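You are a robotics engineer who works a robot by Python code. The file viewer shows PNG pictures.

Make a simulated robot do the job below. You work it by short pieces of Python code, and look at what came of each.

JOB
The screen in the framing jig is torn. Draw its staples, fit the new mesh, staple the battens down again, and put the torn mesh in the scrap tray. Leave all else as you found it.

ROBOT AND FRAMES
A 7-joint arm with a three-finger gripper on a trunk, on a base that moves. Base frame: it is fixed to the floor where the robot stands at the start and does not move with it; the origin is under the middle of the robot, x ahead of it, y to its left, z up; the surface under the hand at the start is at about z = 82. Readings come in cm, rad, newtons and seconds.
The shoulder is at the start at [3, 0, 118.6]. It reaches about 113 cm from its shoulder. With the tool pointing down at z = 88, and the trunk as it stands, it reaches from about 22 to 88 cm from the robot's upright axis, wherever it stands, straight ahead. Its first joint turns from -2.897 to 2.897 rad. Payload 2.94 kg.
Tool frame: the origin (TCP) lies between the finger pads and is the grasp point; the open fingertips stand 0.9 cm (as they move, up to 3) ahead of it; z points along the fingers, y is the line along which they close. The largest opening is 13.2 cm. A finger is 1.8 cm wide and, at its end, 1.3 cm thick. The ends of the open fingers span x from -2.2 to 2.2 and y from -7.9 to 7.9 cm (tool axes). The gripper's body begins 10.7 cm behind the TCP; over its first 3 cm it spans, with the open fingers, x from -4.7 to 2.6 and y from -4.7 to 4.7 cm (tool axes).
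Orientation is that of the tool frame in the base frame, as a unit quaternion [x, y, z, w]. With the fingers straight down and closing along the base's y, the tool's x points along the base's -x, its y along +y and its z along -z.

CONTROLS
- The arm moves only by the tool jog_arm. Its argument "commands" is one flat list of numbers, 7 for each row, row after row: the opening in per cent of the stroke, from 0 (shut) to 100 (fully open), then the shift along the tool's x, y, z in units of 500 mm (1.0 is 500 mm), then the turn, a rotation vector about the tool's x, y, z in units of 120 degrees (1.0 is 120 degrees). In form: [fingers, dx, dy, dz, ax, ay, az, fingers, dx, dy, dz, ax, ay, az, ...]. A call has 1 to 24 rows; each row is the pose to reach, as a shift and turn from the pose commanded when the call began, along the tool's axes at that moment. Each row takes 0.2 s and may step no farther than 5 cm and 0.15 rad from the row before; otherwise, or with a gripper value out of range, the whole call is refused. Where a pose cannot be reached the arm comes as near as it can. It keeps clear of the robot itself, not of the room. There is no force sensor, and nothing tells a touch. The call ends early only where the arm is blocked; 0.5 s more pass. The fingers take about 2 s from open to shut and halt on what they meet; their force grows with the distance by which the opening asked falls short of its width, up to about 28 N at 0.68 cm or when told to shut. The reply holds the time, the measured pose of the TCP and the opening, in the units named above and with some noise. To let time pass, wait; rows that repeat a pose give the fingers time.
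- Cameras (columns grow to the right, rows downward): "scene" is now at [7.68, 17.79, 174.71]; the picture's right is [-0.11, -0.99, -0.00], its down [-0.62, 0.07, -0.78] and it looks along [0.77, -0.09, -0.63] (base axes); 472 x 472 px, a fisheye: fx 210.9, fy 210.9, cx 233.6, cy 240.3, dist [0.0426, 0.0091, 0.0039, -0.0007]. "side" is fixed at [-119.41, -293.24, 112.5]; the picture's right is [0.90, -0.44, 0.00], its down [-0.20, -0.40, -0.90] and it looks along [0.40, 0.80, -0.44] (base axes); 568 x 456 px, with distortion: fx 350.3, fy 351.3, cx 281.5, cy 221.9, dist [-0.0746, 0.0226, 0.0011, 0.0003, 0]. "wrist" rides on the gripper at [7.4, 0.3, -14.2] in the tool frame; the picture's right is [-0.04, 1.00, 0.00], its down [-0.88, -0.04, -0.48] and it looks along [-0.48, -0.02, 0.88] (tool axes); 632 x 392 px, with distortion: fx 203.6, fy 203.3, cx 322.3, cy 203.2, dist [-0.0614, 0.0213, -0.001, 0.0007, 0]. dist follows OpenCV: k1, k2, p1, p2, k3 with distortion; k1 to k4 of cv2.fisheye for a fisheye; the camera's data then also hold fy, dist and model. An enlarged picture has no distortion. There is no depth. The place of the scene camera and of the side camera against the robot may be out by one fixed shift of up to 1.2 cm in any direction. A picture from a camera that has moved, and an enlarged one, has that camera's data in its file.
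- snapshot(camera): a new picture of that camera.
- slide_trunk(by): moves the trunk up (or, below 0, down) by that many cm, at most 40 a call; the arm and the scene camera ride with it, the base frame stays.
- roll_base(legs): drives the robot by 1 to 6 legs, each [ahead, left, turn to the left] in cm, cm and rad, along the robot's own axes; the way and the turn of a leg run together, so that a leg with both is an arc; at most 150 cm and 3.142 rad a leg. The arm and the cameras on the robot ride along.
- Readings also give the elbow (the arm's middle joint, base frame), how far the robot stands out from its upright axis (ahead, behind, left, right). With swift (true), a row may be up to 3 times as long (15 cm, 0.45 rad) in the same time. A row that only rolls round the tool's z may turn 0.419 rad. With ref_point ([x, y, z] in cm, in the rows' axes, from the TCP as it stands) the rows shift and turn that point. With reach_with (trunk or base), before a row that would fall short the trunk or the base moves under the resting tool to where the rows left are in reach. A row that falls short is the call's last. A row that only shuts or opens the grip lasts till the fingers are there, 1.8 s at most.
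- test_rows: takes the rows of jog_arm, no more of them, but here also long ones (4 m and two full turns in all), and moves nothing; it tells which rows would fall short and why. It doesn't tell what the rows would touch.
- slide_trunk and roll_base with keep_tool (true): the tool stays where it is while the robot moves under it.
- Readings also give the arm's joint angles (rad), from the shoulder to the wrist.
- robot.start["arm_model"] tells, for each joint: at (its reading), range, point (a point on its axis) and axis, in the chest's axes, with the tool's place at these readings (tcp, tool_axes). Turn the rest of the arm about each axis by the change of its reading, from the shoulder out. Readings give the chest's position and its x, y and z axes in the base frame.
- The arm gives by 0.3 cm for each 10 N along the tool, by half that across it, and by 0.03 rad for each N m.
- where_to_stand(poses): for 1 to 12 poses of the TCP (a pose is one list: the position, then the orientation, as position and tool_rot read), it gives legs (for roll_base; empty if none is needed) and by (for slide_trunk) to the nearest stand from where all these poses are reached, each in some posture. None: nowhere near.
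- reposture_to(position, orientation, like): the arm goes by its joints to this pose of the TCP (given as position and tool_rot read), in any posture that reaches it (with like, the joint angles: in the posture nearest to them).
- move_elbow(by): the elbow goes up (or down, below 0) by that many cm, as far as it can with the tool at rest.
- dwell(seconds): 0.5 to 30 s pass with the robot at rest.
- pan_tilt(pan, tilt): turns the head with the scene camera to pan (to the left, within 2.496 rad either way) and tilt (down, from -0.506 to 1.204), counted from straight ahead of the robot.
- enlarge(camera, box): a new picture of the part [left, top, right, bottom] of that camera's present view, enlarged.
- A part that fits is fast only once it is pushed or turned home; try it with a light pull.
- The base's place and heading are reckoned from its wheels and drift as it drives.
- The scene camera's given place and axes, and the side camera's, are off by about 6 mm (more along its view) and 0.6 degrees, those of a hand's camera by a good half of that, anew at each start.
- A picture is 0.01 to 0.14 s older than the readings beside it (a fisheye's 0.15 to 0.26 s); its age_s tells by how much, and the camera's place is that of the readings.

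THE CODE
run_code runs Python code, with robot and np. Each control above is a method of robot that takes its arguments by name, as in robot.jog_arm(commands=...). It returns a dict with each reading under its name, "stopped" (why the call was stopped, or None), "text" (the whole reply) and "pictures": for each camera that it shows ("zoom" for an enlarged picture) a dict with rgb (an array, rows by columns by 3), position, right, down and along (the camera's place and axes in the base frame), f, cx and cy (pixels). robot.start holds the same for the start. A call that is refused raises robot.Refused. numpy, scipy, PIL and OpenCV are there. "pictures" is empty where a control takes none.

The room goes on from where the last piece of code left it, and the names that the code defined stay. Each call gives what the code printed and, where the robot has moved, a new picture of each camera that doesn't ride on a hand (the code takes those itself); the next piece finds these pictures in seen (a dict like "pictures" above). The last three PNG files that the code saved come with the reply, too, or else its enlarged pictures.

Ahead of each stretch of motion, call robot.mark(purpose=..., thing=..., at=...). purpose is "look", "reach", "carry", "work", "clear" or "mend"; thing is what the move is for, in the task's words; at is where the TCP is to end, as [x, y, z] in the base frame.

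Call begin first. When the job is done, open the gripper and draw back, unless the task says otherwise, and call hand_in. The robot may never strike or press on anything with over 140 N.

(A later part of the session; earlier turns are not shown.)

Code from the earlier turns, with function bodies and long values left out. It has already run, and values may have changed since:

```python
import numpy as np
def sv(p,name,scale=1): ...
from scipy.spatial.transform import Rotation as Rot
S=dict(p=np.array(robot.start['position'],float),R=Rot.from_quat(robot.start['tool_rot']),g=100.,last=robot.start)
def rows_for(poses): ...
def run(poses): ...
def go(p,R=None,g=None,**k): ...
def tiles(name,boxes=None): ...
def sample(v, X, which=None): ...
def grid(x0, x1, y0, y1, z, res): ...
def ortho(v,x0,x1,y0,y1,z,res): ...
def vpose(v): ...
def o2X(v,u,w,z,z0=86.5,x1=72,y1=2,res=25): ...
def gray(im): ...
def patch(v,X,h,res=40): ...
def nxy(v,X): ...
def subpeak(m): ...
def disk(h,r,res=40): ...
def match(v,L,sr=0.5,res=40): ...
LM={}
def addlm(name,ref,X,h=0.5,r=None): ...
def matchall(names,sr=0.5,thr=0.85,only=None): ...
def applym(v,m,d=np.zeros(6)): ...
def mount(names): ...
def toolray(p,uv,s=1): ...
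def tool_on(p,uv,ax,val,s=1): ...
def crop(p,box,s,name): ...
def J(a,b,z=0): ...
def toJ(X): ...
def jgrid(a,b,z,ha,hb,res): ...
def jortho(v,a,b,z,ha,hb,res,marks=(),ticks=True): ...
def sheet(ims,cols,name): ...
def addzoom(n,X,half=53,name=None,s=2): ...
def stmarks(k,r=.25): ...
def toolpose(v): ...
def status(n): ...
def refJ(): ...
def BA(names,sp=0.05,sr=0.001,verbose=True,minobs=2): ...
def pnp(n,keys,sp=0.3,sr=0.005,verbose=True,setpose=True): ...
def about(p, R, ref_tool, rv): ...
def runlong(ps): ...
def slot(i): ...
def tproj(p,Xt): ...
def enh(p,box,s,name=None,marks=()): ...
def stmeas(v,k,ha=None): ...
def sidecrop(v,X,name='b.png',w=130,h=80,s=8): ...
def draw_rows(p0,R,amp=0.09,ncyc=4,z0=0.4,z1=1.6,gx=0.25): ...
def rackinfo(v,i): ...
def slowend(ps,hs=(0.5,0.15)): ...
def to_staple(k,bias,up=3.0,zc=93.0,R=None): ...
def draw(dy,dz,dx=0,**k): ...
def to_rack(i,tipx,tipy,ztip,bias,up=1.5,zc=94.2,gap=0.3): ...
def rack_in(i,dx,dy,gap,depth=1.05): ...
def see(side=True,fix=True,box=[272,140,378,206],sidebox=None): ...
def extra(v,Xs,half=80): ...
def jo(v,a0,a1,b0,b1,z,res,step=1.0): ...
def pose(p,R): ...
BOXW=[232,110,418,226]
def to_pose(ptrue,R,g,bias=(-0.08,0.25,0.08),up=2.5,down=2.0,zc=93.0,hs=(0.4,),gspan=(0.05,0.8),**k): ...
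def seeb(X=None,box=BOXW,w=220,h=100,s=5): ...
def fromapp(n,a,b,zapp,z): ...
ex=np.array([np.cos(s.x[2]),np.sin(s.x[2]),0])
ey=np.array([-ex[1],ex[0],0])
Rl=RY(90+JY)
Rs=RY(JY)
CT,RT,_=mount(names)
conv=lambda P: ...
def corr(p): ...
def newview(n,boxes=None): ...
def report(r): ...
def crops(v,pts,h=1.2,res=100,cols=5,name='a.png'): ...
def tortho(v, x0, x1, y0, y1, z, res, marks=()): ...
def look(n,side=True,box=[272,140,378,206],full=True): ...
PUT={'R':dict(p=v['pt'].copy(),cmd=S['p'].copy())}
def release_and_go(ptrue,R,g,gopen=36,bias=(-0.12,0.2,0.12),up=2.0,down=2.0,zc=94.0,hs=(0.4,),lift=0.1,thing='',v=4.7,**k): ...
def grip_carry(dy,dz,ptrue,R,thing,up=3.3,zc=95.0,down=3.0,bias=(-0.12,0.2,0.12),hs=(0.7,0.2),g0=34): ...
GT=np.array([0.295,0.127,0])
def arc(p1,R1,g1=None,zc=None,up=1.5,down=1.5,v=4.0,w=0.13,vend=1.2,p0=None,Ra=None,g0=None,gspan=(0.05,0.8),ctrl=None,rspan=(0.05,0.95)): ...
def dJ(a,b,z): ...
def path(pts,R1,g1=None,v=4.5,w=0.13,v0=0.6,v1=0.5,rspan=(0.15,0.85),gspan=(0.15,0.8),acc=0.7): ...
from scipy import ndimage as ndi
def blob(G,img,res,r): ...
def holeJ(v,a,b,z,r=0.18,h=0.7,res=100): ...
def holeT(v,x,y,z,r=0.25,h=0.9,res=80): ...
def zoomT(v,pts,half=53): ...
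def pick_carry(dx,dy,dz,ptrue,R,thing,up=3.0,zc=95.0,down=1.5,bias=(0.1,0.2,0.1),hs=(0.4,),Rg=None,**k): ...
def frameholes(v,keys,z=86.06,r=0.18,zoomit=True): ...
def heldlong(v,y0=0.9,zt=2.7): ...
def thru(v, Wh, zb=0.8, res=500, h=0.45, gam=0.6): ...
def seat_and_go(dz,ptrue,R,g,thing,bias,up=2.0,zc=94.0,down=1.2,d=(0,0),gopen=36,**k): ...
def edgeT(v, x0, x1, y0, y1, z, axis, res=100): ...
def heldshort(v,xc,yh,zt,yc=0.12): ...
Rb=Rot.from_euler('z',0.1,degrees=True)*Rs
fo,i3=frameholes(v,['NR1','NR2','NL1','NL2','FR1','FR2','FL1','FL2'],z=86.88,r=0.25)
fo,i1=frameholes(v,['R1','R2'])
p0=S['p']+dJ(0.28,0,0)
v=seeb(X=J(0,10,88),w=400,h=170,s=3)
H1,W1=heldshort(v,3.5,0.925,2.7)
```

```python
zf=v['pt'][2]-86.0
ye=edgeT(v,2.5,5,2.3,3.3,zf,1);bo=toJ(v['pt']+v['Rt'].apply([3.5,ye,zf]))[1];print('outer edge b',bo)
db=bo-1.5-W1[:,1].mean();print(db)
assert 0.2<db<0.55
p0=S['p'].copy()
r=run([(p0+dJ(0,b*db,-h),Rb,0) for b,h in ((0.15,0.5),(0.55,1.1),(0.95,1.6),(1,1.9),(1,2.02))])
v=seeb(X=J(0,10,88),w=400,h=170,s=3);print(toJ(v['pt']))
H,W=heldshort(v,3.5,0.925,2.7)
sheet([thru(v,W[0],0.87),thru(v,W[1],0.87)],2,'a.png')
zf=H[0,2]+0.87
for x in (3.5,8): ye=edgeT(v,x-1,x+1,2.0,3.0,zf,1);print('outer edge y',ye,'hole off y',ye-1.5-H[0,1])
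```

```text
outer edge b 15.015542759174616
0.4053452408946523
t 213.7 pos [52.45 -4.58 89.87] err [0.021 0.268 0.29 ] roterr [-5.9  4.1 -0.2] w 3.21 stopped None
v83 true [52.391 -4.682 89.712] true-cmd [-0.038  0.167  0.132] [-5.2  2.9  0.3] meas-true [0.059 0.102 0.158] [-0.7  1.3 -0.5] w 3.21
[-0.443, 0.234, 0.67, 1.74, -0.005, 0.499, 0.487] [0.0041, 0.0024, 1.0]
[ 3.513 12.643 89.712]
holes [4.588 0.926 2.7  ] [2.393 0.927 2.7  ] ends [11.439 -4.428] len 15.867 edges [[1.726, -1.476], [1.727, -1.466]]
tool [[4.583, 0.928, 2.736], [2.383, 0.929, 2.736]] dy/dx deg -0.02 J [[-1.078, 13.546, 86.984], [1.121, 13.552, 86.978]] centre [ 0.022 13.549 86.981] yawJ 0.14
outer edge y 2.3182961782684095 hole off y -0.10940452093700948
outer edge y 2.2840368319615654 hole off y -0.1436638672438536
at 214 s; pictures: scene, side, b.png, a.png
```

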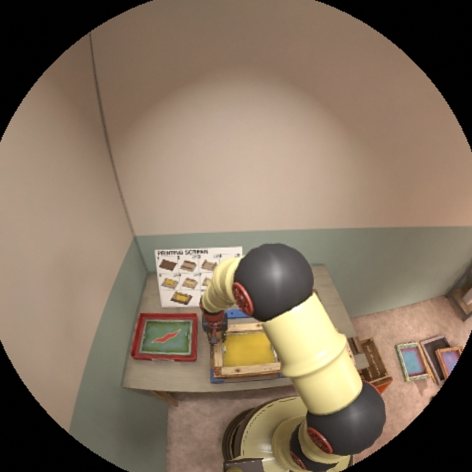

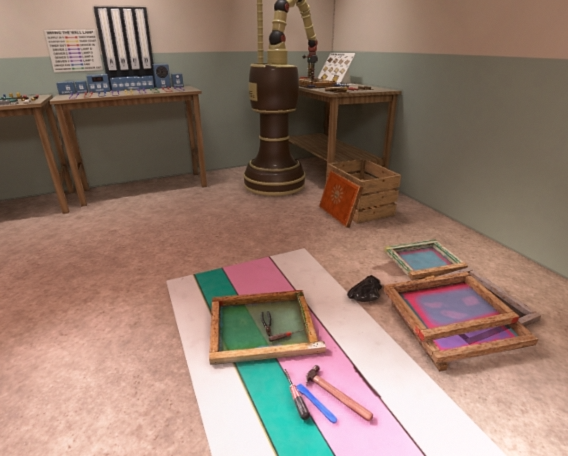

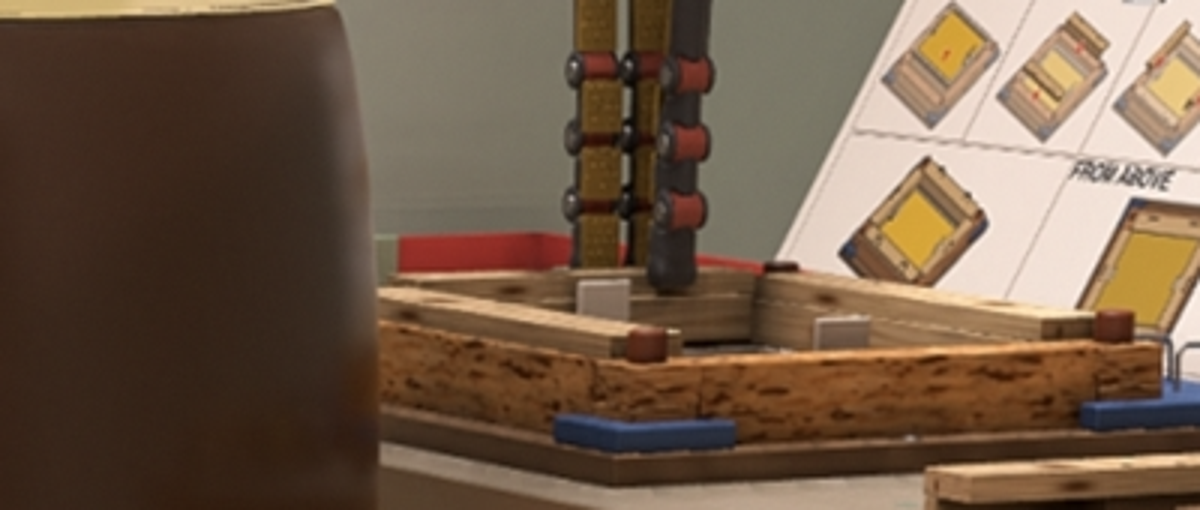

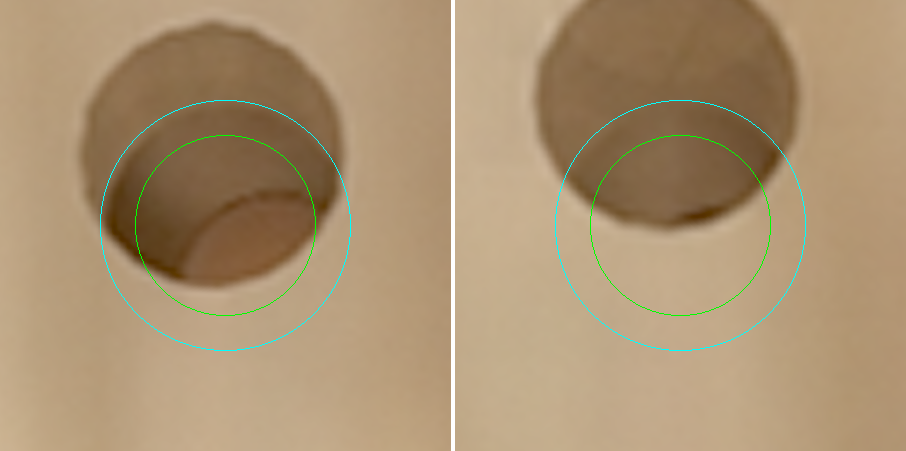

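```python
p0=S['p']+dJ(-0.09,-0.10,0)
r=run([(p0+[0,0,-0.02],Rb,0),(p0+[0,0,-0.1],Rb,0)])
v=see(box=BOXW);print(toJ(v['pt']))
H,W=heldshort(v,3.5,0.925,2.7)
sheet([thru(v,W[0],0.85),thru(v,W[1],0.85)],2,'a.png')
zf=H[0,2]+0.85
for x in (3.5,8): ye=edgeT(v,x-1,x+1,2.0,3.0,zf,1);print('outer edge y',ye,'hole off y',ye-1.5-H[0,1])
```

```text
t 214.4 pos [52.48 -4.76 89.57] err [0.145 0.185 0.09 ] roterr [-4.   2.1 -2.2] w 3.21 stopped None
v84 pnp d [ 0.009  0.026 -0.017] [0.212 0.036 0.748] n 4 rms 0.21
v84 true [52.426 -4.692 89.598] true-cmd [0.091 0.253 0.118] [-4.3  2.4 -0.9] meas-true [ 0.054 -0.068 -0.028] [ 0.4 -0.3 -1.3] w 3.21
[-0.442, 0.236, 0.672, 1.74, -0.005, 0.494, 0.485] [0.004, 0.0026, 1.0]
[ 3.549 12.634 89.598]
holes [4.588 0.926 2.7  ] [2.393 0.928 2.7  ] ends [11.439 -4.428] len 15.866 edges [[1.728, -1.476], [1.728, -1.465]]
tool [[4.582, 0.928, 2.736], [2.382, 0.929, 2.736]] dy/dx deg -0.02 J [[-1.041, 13.545, 86.869], [1.159, 13.549, 86.864]] centre [ 0.059 13.547 86.866] yawJ 0.07
outer edge y 2.40481204269144 hole off y -0.0227238428069092
outer edge y 2.36117398381651 hole off y -0.06636190168183909
at 214 s; pictures: scene, side, a.png
```

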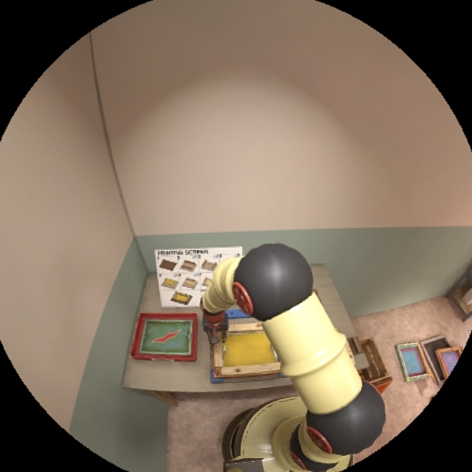

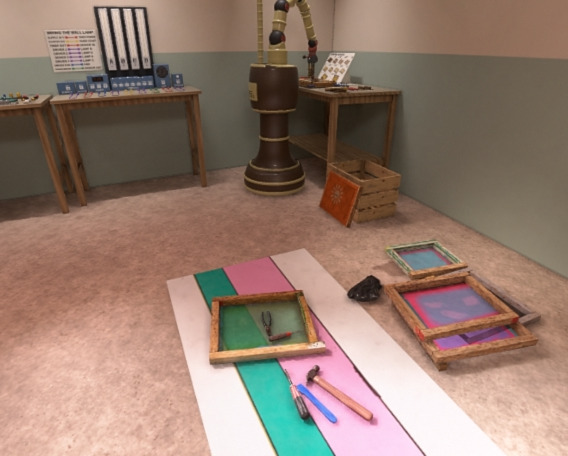

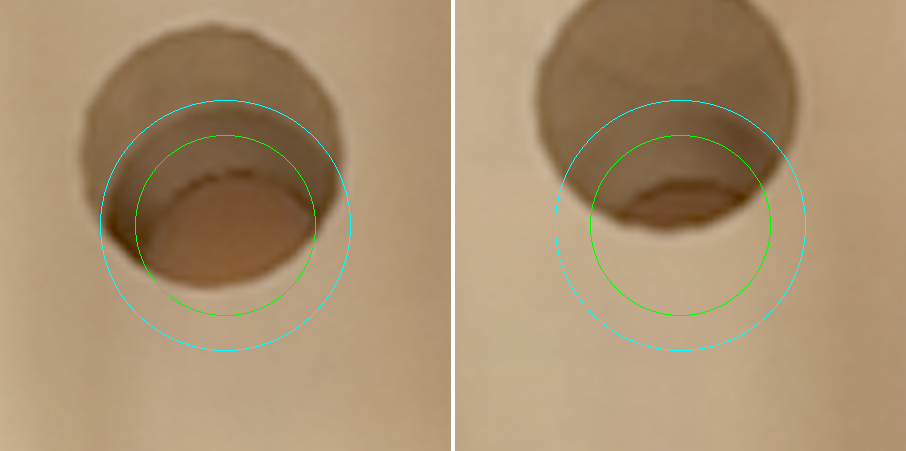

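```python
p0=S['p']+dJ(-0.07,-0.02,-0.12)
run([(p0+[0,0,0.09],Rb,0),(p0,Rb,0)])
robot.mark(purpose='clear',thing='left short batten',at=[float(x) for x in p0+[0,0,1.5]])
run([(p0,Rb,36)])
v=see(box=BOXW,side=False);H,W=heldshort(v,3.5,0.925,2.7)
im1=[thru(v,W[0],0.8),thru(v,W[1],0.8)]
robot.mark(purpose='reach',thing='right short batten',at=[float(x) for x in PUT['R']['p']])
r=to_pose(PUT['R']['p']+dJ(-0.3,0,1.25),Rs,36,bias=(-0.1,0.15,0.08),up=1.6,down=1.2,zc=93.5,hs=(0.4,),v=4.7)
v=see(box=BOXW);print(toJ(v['pt']));sv(v['full'],'c.png',2)
sheet(im1,2,'b.png')
H,W=heldshort(v,3.7,-0.68,3.8)
```

```text
t 215.1 pos [52.36 -4.77 89.57] err [0.095 0.192 0.21 ] roterr [-4.   0.1 -2.2] w 3.21 stopped None
t 216.1 pos [52.4  -4.75 89.51] err [0.135 0.212 0.15 ] roterr [-6.   0.1 -2.2] w 4.71 stopped None
v85 pnp d [-0.059 -0.008  0.003] [ 0.282  0.244 -0.415] n 4 rms 0.08
v85 true [52.315 -4.717 89.491] true-cmd [0.05  0.245 0.131] [-3.8 -0.8 -0.7] meas-true [ 0.085 -0.033  0.019] [-2.2  1.  -1.5] w 4.71
[-0.443, 0.234, 0.674, 1.744, -0.009, 0.489, 0.49] [0.004, 0.0026, 1.0]
holes [4.581 0.936 2.7  ] [2.382 0.935 2.7  ] ends [11.438 -4.48 ] len 15.918 edges [[1.742, -1.462], [1.736, -1.47]]
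tool [[4.585, 0.936, 2.681], [2.388, 0.935, 2.681]] dy/dx deg 0.03 J [[-1.145, 13.525, 86.802], [1.052, 13.526, 86.805]] centre [-0.046 13.525 86.804] yawJ 0.03
17
t 220.5 pos [ 43.26 -61.3   88.75] err [-0.129  0.409  0.036] roterr [ 4.   1.9 -0.4] w 4.71 stopped None
v86 pnp d [ 0.009 -0.013  0.045] [ 0.567 -0.127 -1.481] n 5 rms 0.46
v86 true [ 43.223 -61.262  88.659] true-cmd [-0.166  0.447 -0.055] [ 2.4  1.9 -0.1] meas-true [ 0.037 -0.038  0.091] [ 1.6  0.  -0.4] w 4.71
[0.796, 0.267, 0.675, 1.707, 0.002, 0.49, -0.757] [0.0033, -0.0019, 1.0]
[ -3.523 -44.242  88.659]
holes [ 4.776 -0.966  3.8  ] [ 2.575 -0.958  3.8  ] ends [11.626 -4.278] len 15.904 edges [[1.416, -1.782], [1.461, -1.742]]
tool [[4.776, -0.966, 3.795], [2.576, -0.958, 3.795]] dy/dx deg -0.17 J [[-8.307, -45.198, 84.871], [-6.107, -45.19, 84.867]] centre [ -7.207 -45.194  84.869] yawJ 0.17
at 221 s; pictures: scene, side, a.png, c.png, b.png
```

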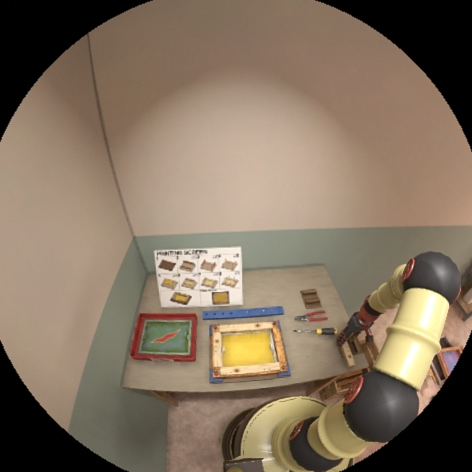

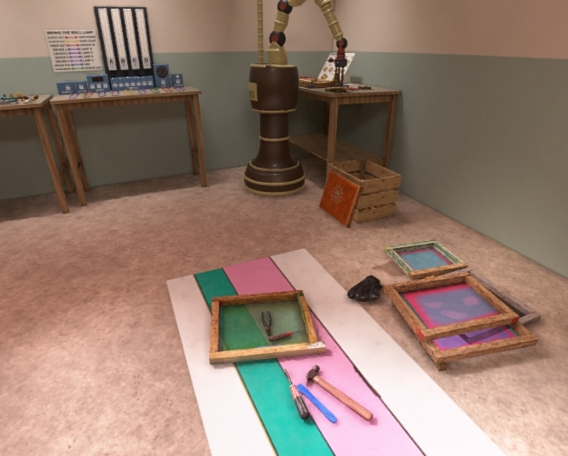

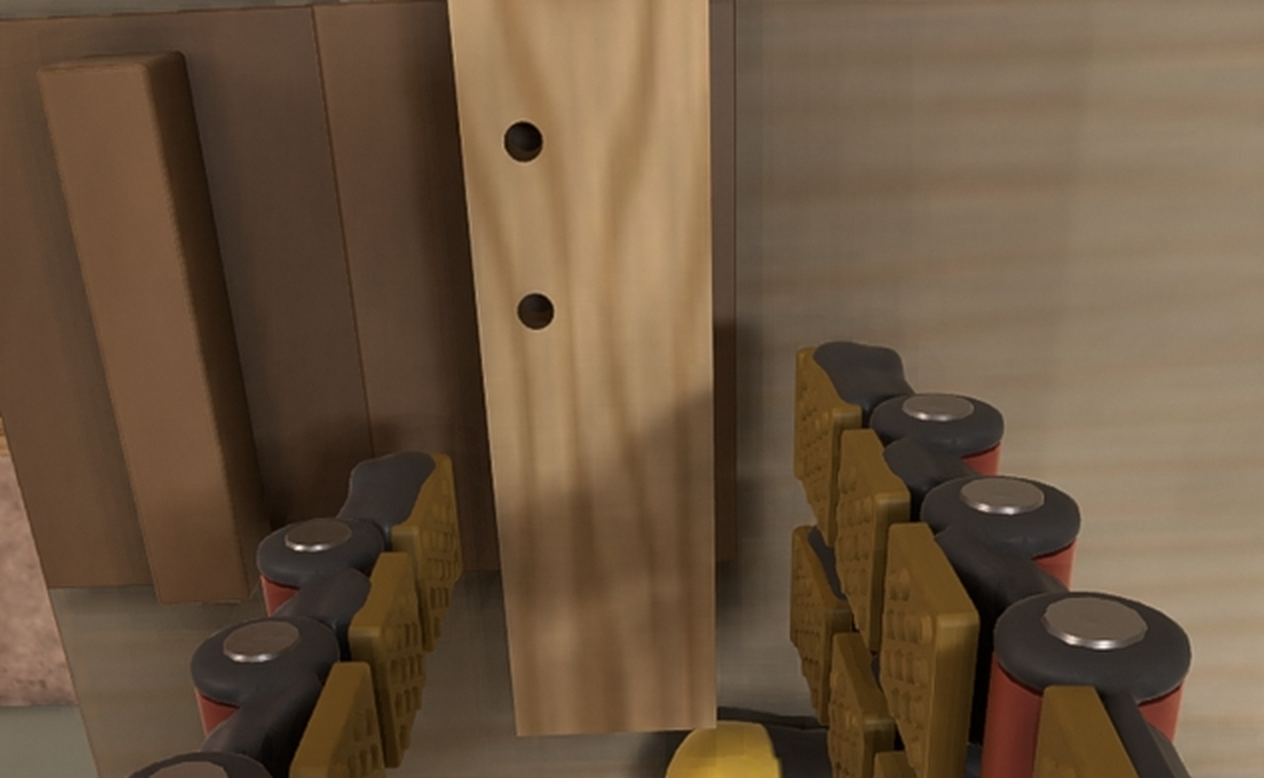

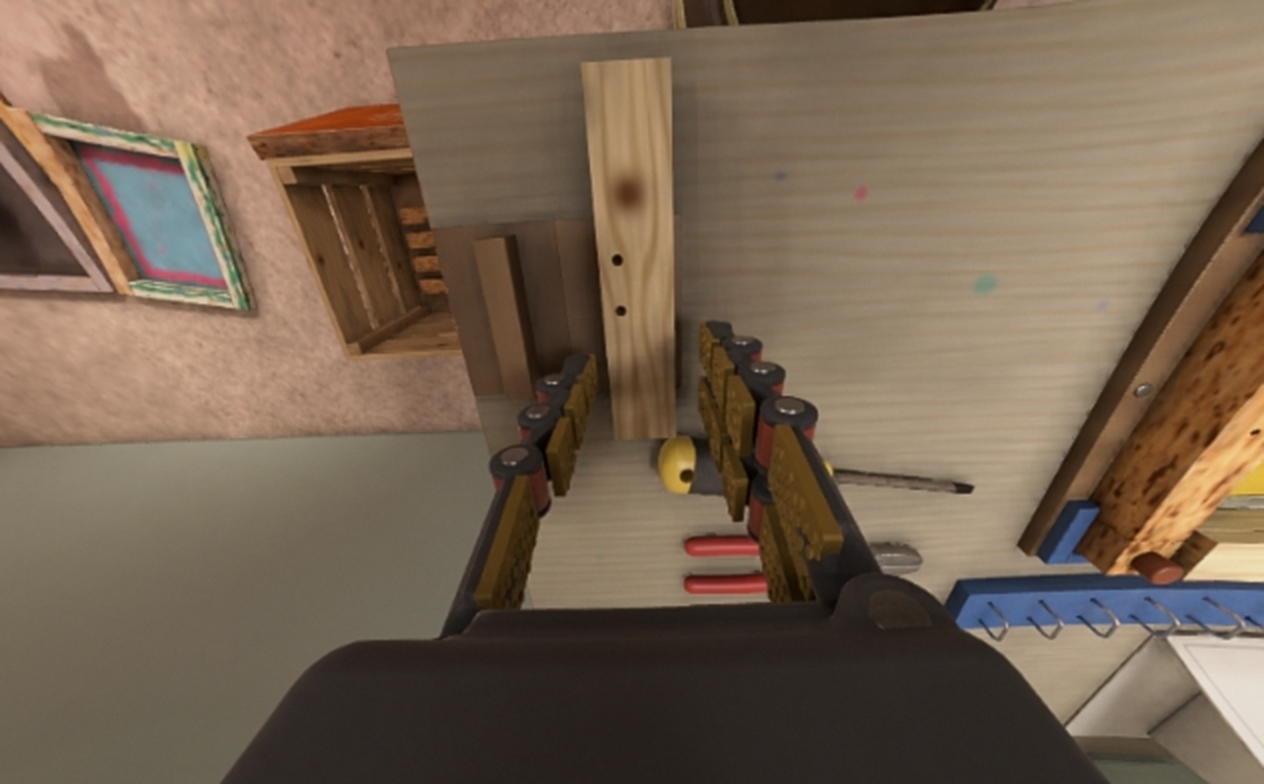

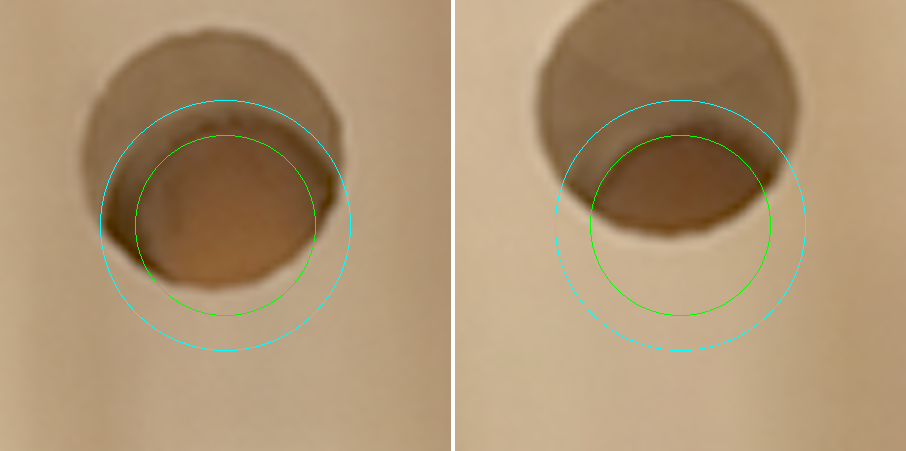

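```python
Rb=Rot.from_euler('z',0.1,degrees=True)*Rs
vg=pick_carry(-0.42,-0.24,-1.1,J(4.05,-12.5,92.7),Rb,'right short batten',bias=(-0.1,0.2,0.1),zc=95.0,Rg=Rb)
v=seeb(X=J(0,-10,88),w=400,h=170,s=3);print(toJ(v['pt']));sv(v['full'],'c.png',2)
H,W=heldshort(v,4.1,-0.675,2.7)
fo,i3=frameholes(v,['NR1','NR2','NL1','NL2','FL1','FL2','L1','L2'],z=86.84,r=0.25)
zf=v['pt'][2]-86.0
ye=edgeT(v,2.5,5,-3.0,-2.0,zf,1);bo=toJ(v['pt']+v['Rt'].apply([3.5,ye,zf]))[1];print('outer edge b',bo)
sheet([jo(v,-10,-6,-16,-8,86.8,90,0.5),jo(v,-10,-6,-16,-8,W[0,2],90,0.5),jo(v,6,10,-16,-8,86.8,90,0.5),jo(v,6,10,-16,-8,W[0,2],90,0.5)],2,'a.png')
```

```text
t 222.6 pos [ 43.74 -61.87  87.73] err [-0.06   0.094  0.116] roterr [-1.9  6.  -2.2] w 3.19 stopped None
v87 pnp d [-0.046 -0.01  -0.032] [-0.313  0.194 -0.165] n 4 rms 0.54
v87 true [ 43.618 -61.743  87.652] true-cmd [-0.182  0.222  0.039] [ 1.6  4.6 -2.2] meas-true [ 0.122 -0.127  0.078] [-3.5  1.4  0. ] w 3.19
[0.794, 0.298, 0.677, 1.682, -0.007, 0.485, -0.747] [0.0032, -0.0017, 1.0]
13
t 226.4 pos [ 52.15 -29.93  92.38] err [ 0.067  0.097 -0.22 ] roterr [ 0.1  6.  -2.2] w 3.19 stopped None
v88 pnp d [-0.092 -0.098  0.071] [0.885 2.461 0.157] n 15 rms 0.23
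v88 true [ 52.08  -29.898  92.462] true-cmd [-0.003  0.129 -0.138] [ 4.2  3.4 -2.8] meas-true [ 0.07  -0.032 -0.082] [-4.1  2.6  0.6] w 3.19
[0.099, 0.094, 0.688, 1.871, 0.007, 0.487, -0.066] [0.0039, 0.0005, 1.0]
[  4.15  -12.568  92.462]
holes [ 5.234 -0.662  2.7  ] [ 3.047 -0.664  2.7  ] ends [12.02  -3.773] len 15.792 edges [[1.721, -1.447], [1.72, -1.466]]
tool [[5.219, -0.668, 2.816], [3.017, -0.67, 2.816]] dy/dx deg 0.04 J [[-1.08, -13.219, 89.662], [1.122, -13.224, 89.654]] centre [  0.021 -13.221  89.658] yawJ -0.1
Traceback (most recent call last):
  File "code109", line 5, in <module>
    fo,i3=frameholes(v,['NR1','NR2','NL1','NL2','FL1','FL2','L1','L2'],z=86.84,r=0.25)
          ~~~~~~~~~~^^^^^^^^^^^^^^^^^^^^^^^^^^^^^^^^^^^^^^^^^^^^^^^^^^^^^^^^^^^^^^^^^^
  File "code94", line 9, in frameholes
    X,d,s,I=holeJ(v,*FH[k],z,r=r);out[k]=X[:2];ims.append(I);print(k,np.round(X[:2],3),'off',np.round(X[:2]-FH[k],3),round(d,2),round(s))
            ~~~~~^^^^^^^^^^^^^^^^
  File "code92", line 22, in holeJ
    G=jgrid(a,b,z,h,h,res);im=sample(v,G)[0];X,d,s,c=blob(G,im,res,r)
                                                     ~~~~^^^^^^^^^^^^
  File "code92", line 18, in blob
    x=least_squares(f,[c[0],c[1],r*res],loss='cauchy',f_scale=0.01*res).x;c=x[:2]
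      ~~~~~~~~~~~~~^^^^^^^^^^^^^^^^^^^^^^^^^^^^^^^^^^^^^^^^^^^^^^^^^^^^
ValueError: Residuals are not finite in the initial point.
at 226 s; pictures: scene, side, a.png, b.png, c.png
```

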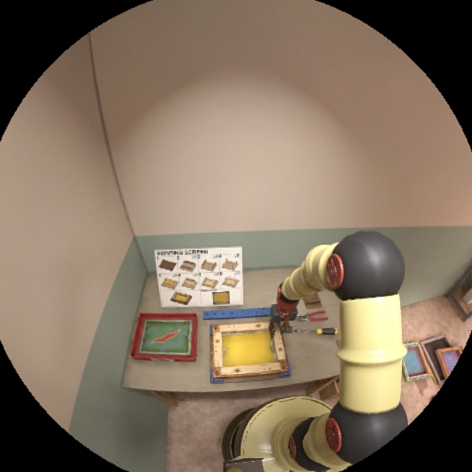

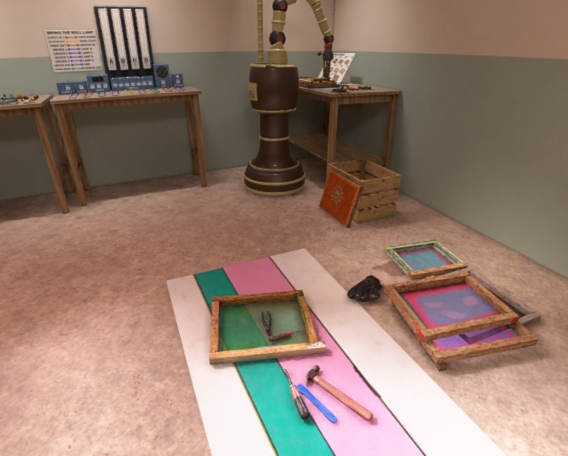

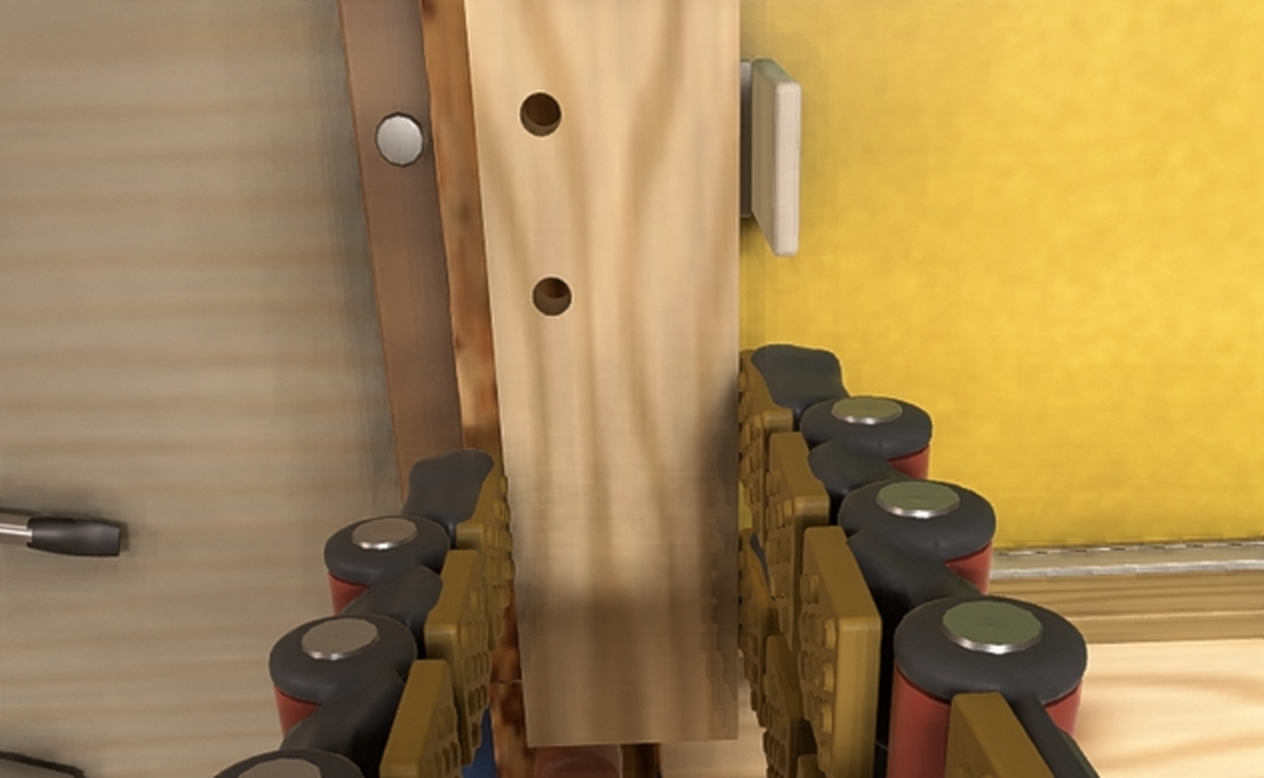

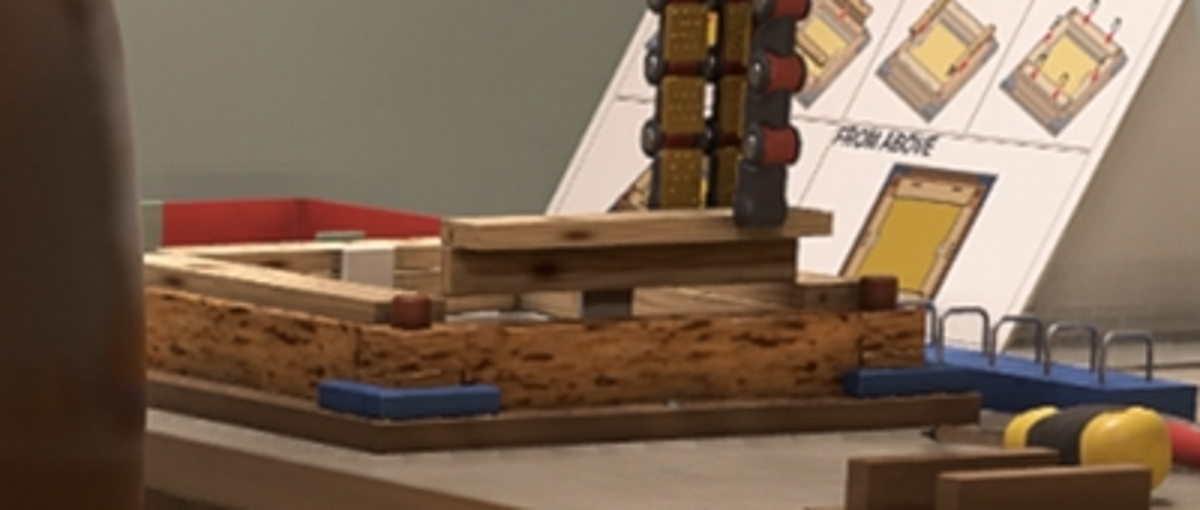

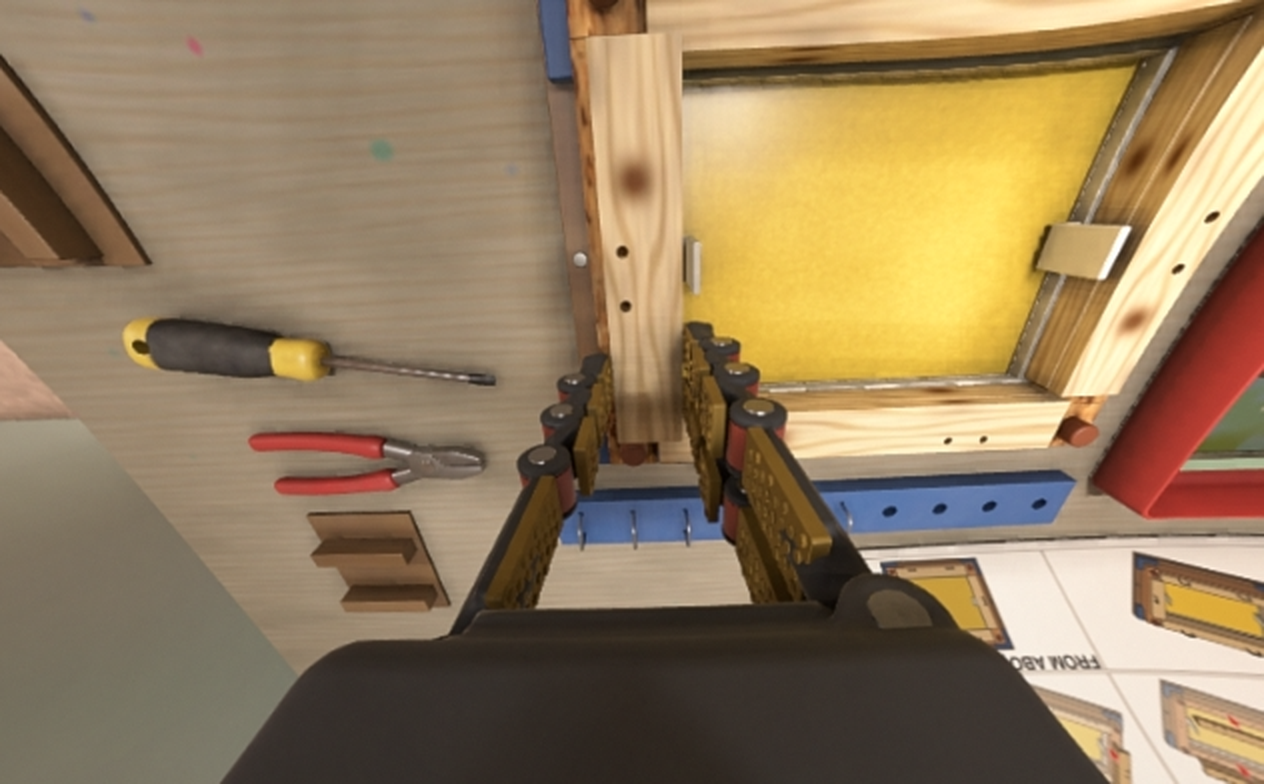

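```python
fo,i3=frameholes(v,['FL1','FL2','L1','L2'],z=86.84,r=0.25)
zf=v['pt'][2]-86.0
ye=edgeT(v,2.5,5,-3.0,-2.0,zf,1);bo=toJ(v['pt']+v['Rt'].apply([3.5,ye,zf]))[1];print('outer edge b',bo)
sheet([jo(v,-10,-6,-16,-4,86.84,60,0.5),jo(v,-10,-6,-16,-4,W[0,2],60,0.5),jo(v,6,10,-16,-4,86.84,60,0.5),jo(v,6,10,-16,-4,W[0,2],60,0.5)],2,'a.png')
```

```text
FL1 [10.618  5.42 ] off [0.118 0.02 ] 0.49 162
FL2 [10.629  7.632] off [0.129 0.032] 0.49 164
L1 [-1.167 13.644] off [-0.067  0.144] 0.5 165
L2 [ 1.037 13.638] off [-0.063  0.138] 0.5 166
outer edge b -15.00983773033528
at 226 s; pictures: a.png
```

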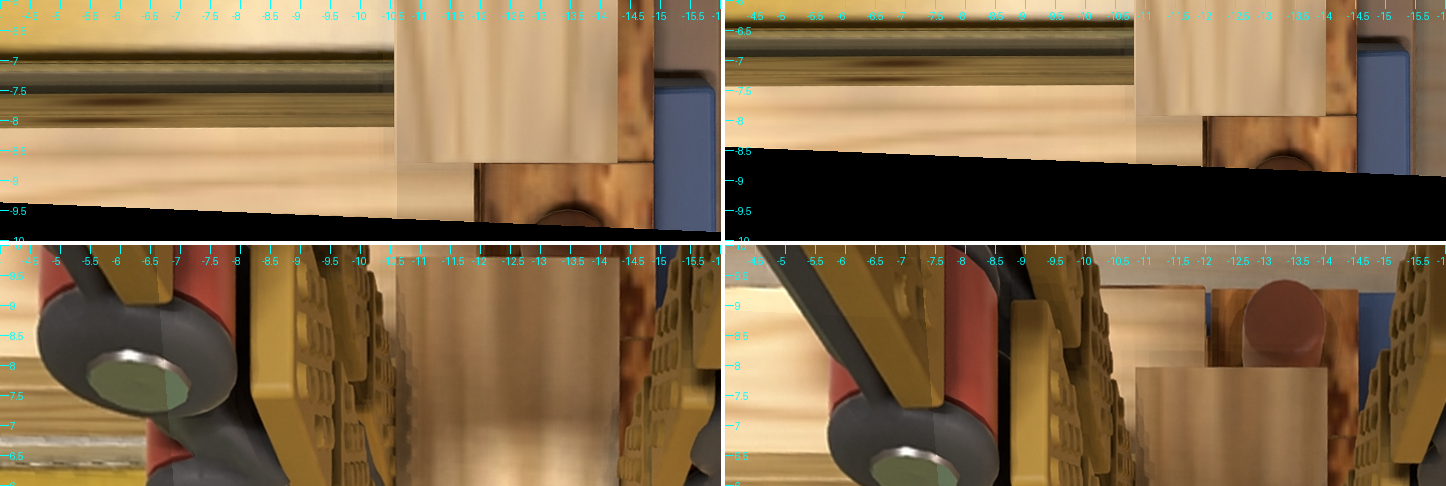

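```python
db=-0.27
p0=S['p'].copy()
r=run([(p0+dJ(0,b*db,-h),Rb,0) for b,h in ((0,0.25),(0,0.7),(0.2,1.3),(0.6,1.9),(0.95,2.4),(1,2.7),(1,2.85))])
v=seeb(X=J(0,-10,88),w=400,h=170,s=3);print(toJ(v['pt']))
H,W=heldshort(v,4.1,-0.675,2.8)
sheet([thru(v,W[0],0.87),thru(v,W[1],0.87)],2,'a.png')
zf=H[0,2]+0.87
for x in (3.5,8): ye=edgeT(v,x-1,x+1,-2.7,-1.8,zf,1);print('outer edge y',ye,'hole off y',ye+1.5-H[0,1])
```

```text
t 228.1 pos [ 52.04 -30.17  89.71] err [-0.033  0.127 -0.04 ] roterr [ 0.1  6.  -2.2] w 3.19 stopped None
v89 pnp d [-0.059  0.084  0.067] [-0.2    1.489 -1.249] n 13 rms 0.18
v89 true [ 52.031 -30.061  89.803] true-cmd [-0.042  0.236  0.053] [ 3.1  2.8 -2.7] meas-true [ 0.009 -0.109 -0.093] [-3.   3.2  0.6] w 3.19
[0.103, 0.138, 0.717, 1.854, 0.005, 0.435, -0.068] [0.0041, 0.0005, 1.0]
[  4.106 -12.732  89.803]
holes [ 5.225 -0.667  2.8  ] [ 3.03 -0.67  2.8 ] ends [12.049 -3.844] len 15.893 edges [[1.732, -1.458], [1.725, -1.477]]
tool [[5.224, -0.668, 2.807], [3.028, -0.67, 2.807]] dy/dx deg 0.05 J [[-1.127, -13.386, 87.009], [1.07, -13.39, 87.002]] centre [ -0.029 -13.388  87.005] yawJ -0.11
outer edge y -2.256181136921424 hole off y -0.0883403252273608
outer edge y -2.2508255614827695 hole off y -0.08298474978870607
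at 228 s; pictures: scene, side, b.png, a.png
```

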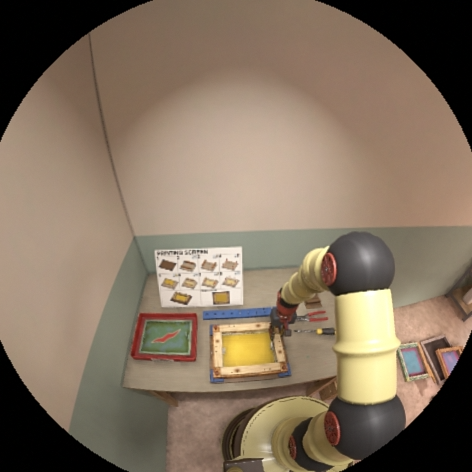

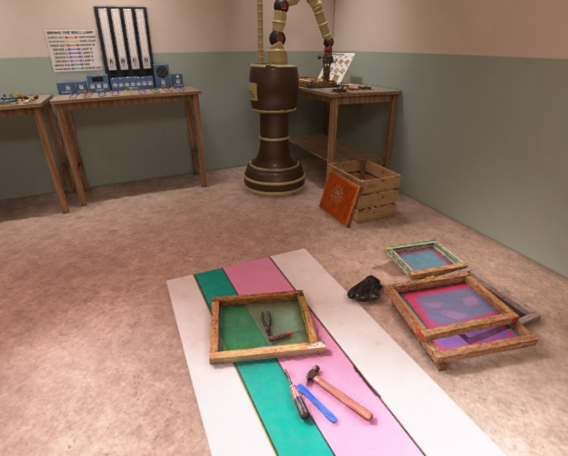

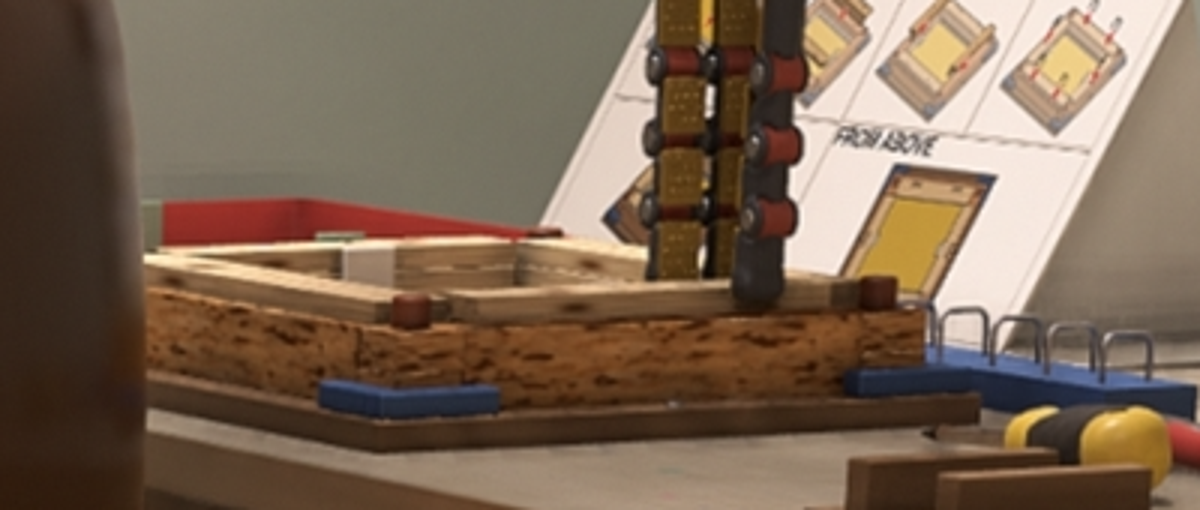

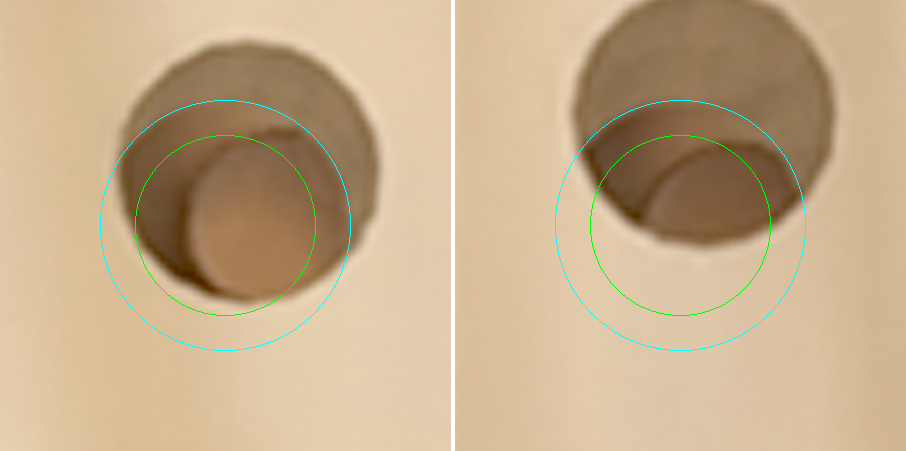

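```python
p0=S['p']+dJ(0.01,-0.10,0)
r=run([(p0+[0,0,-0.02],Rb,0),(p0+[0,0,-0.14],Rb,0)])
v=see(box=BOXW);print(toJ(v['pt']))
H,W=heldshort(v,4.1,-0.675,2.8)
sheet([thru(v,W[0],0.83),thru(v,W[1],0.83)],2,'a.png')
zf=H[0,2]+0.83
for x in (3.5,8): ye=edgeT(v,x-1,x+1,-2.7,-1.8,zf,1);print('outer edge y',ye,'hole off y',ye+1.5-H[0,1])
for i in range(6): print(i,toJ(LM[f'rn{i}']['X']),toJ(LM[f'rf{i}']['X']))
```

```text
t 228.8 pos [ 51.94 -30.18  89.73] err [-0.139  0.217  0.12 ] roterr [ 4.1  3.9 -2.2] w 3.19 stopped None
v90 pnp d [0.014 0.09  0.013] [0.092 1.884 0.023] n 14 rms 0.23
v90 true [ 51.96  -30.269  89.696] true-cmd [-0.119  0.127  0.086] [ 4.   3.1 -2.5] meas-true [-0.02   0.089  0.034] [0.  0.8 0.3] w 3.19
[0.108, 0.138, 0.717, 1.854, 0.009, 0.433, -0.077] [0.004, 0.0005, 1.0]
[  4.043 -12.943  89.696]
holes [ 5.221 -0.666  2.8  ] [ 3.022 -0.67   2.8  ] ends [12.049 -3.837] len 15.886 edges [[1.73, -1.457], [1.727, -1.475]]
tool [[5.219, -0.667, 2.815], [3.018, -0.67, 2.815]] dy/dx deg 0.04 J [[-1.186, -13.595, 86.896], [1.016, -13.601, 86.889]] centre [ -0.085 -13.598  86.892] yawJ -0.08
outer edge y -2.0667464870158865 hole off y 0.09978192922831108
outer edge y -2.0617736166354286 hole off y 0.10475479960876899
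0 [18.406  1.973 83.229] [20.602  1.973 83.229]
1 [18.407 -2.03  83.229] [20.609 -2.028 83.227]
2 [18.408 -6.032 83.233] [20.607 -6.031 83.232]
3 [ 18.413 -10.028  83.231] [ 20.608 -10.026  83.231]
4 [ 18.411 -14.033  83.231] [ 20.61  -14.031  83.231]
5 [ 18.409 -18.028  83.234] [ 20.606 -18.027  83.232]
at 229 s; pictures: scene, side, a.png
```

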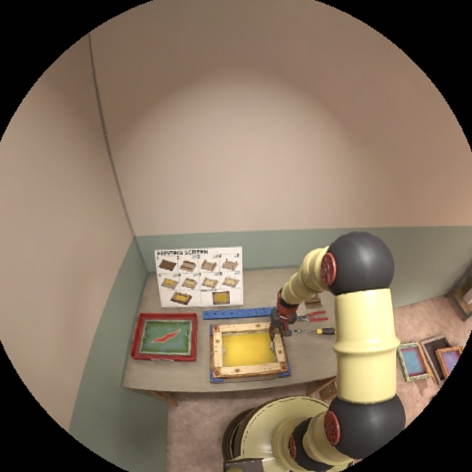

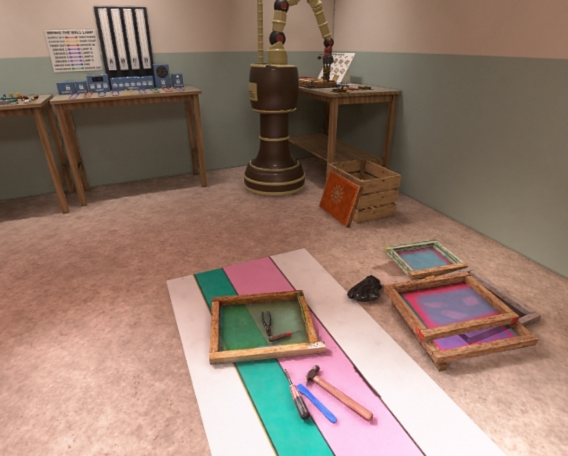

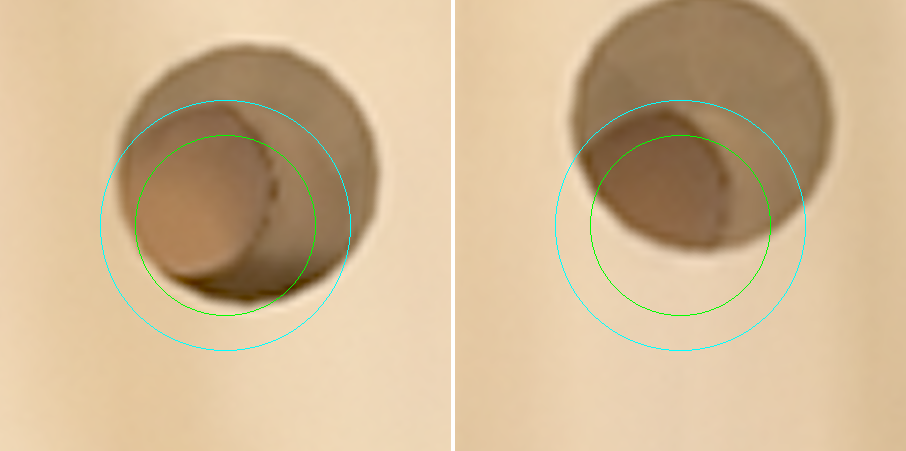

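```python
p0=S['p']+dJ(0.05,0.05,-0.02)
r=run([(p0,Rb,0)])
v=see(box=BOXW);print(toJ(v['pt']))
H,W=heldshort(v,4.1,-0.675,2.8)
sheet([thru(v,W[0],0.82),thru(v,W[1],0.82)],2,'a.png')
```

```text
t 229.3 pos [ 52.11 -30.32  89.71] err [-0.021  0.029  0.12 ] roterr [ 2.1  4.  -2.2] w 3.19 stopped None
v91 pnp d [-0.061  0.026 -0.038] [0.155 1.132 0.229] n 14 rms 0.25
v91 true [ 51.966 -30.209  89.737] true-cmd [-0.165  0.14   0.147] [ 3.1  3.  -2.7] meas-true [ 0.144 -0.111 -0.027] [-1.   1.   0.5] w 3.19
[0.106, 0.138, 0.717, 1.854, 0.007, 0.433, -0.073] [0.004, 0.0006, 1.0]
[  4.047 -12.882  89.737]
holes [ 5.225 -0.667  2.8  ] [ 3.03 -0.67  2.8 ] ends [12.049 -3.836] len 15.884 edges [[1.732, -1.457], [1.728, -1.474]]
tool [[5.222, -0.668, 2.817], [3.026, -0.671, 2.817]] dy/dx deg 0.04 J [[-1.185, -13.537, 86.934], [1.012, -13.542, 86.928]] centre [ -0.086 -13.539  86.931] yawJ -0.09
at 229 s; pictures: scene, side, a.png
```

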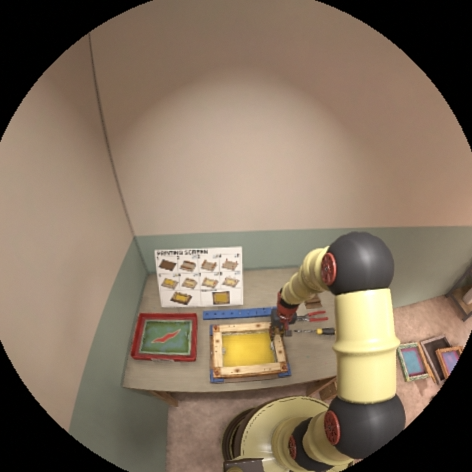

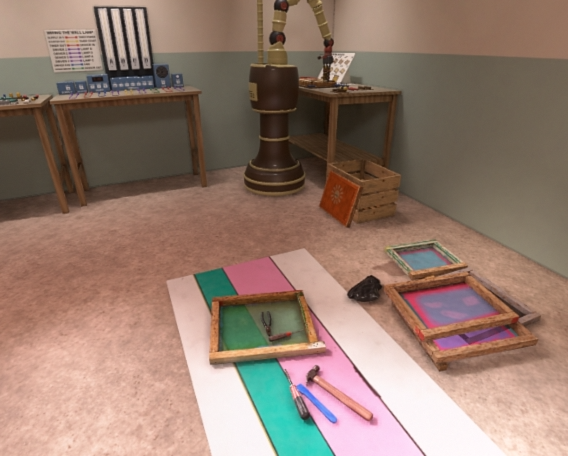

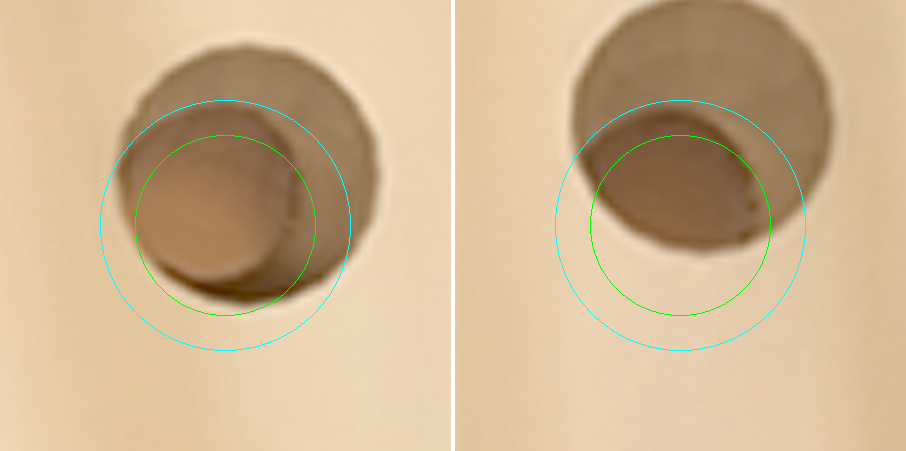

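```python
p0=S['p']+dJ(0.04,0.01,-0.05)
robot.mark(purpose='clear',thing='right short batten',at=[float(x) for x in p0+[0,0,1.5]])
run([(p0,Rb,0),(p0,Rb,36)])
v=see(box=BOXW,side=False);H,W=heldshort(v,4.1,-0.675,2.8)
im1=[thru(v,W[0],0.8),thru(v,W[1],0.8)];print(W)
def to_slot(i,bias,up=2.0,zc=92.5,**k):
    pg=slot(i)*[1,1,0]+[0,0,87.3]-Rs.apply(GT)
    robot.mark(purpose='reach',thing='staple in the rack',at=[float(x) for x in pg])
    to_pose(pg+[0,0,1.55],Rs,9,bias=bias,up=up,down=1.2,zc=zc,hs=(0.4,),v=4.7,**k)
    v=see();print(toJ(v['pt']))
    for k in(f'rn{i}',f'rf{i}'): print(k,v['Rt'].inv().apply(LM[k]['X']-v['pt']))
    sidecrop(v,slot(i)+[0,0,2.5],'b.png',w=110,h=70,s=8)
    return v
v=to_slot(5,(0.0,0.15,0.1),up=1.6,gspan=(0.2,0.8))
sheet(im1,2,'c.png')
```

```text
t 230.2 pos [ 52.06 -30.25  89.6 ] err [-0.111  0.09   0.06 ] roterr [ 2.1  6.  -2.2] w 4.74 stopped None
v92 pnp d [0.055 0.05  0.009] [ 0.461  0.162 -0.153] n 15 rms 0.22
v92 true [ 52.055 -30.15   89.585] true-cmd [-0.116  0.191  0.045] [ 2.7  4.2 -2.6] meas-true [ 0.005 -0.1    0.015] [-0.6  1.8  0.5] w 4.74
[0.105, 0.143, 0.717, 1.85, 0.005, 0.433, -0.07] [0.004, 0.0006, 1.0]
holes [ 5.213 -0.677  2.8  ] [ 3.01  -0.679  2.8  ] ends [12.059 -3.873] len 15.932 edges [[1.73, -1.47], [1.725, -1.489]]
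tool [[5.218, -0.675, 2.766], [3.019, -0.677, 2.766]] dy/dx deg 0.05 J [[-1.096, -13.483, 86.84], [1.103, -13.487, 86.831]] centre [  0.004 -13.485  86.836] yawJ -0.1
[[ -1.096 -13.483  86.84 ]
 [  1.103 -13.487  86.831]]
8
t 232.8 pos [ 67.59 -36.05  88.89] err [0.078 0.168 0.14 ] roterr [ 4.   1.9 -0.4] w 1.21 stopped None
v93 pnp d [-0.13  -0.021 -0.029] [ 0.756  0.697 -3.201] n 6 rms 0.1
v93 true [ 67.48  -36.029  88.797] true-cmd [-0.032  0.189  0.047] [ 3.   2.8 -1.1] meas-true [ 0.11  -0.021  0.093] [ 1.1 -0.9  0.7] w 1.21
[0.176, 0.468, 0.578, 1.447, 0.005, 0.646, -0.141] [0.0054, 0.0001, 1.0]
[ 19.769 -18.116  88.797]
rn5 [1.344 0.071 5.567]
rf5 [-0.854  0.074  5.563]
at 233 s; pictures: scene, side, a.png, b.png, c.png
```

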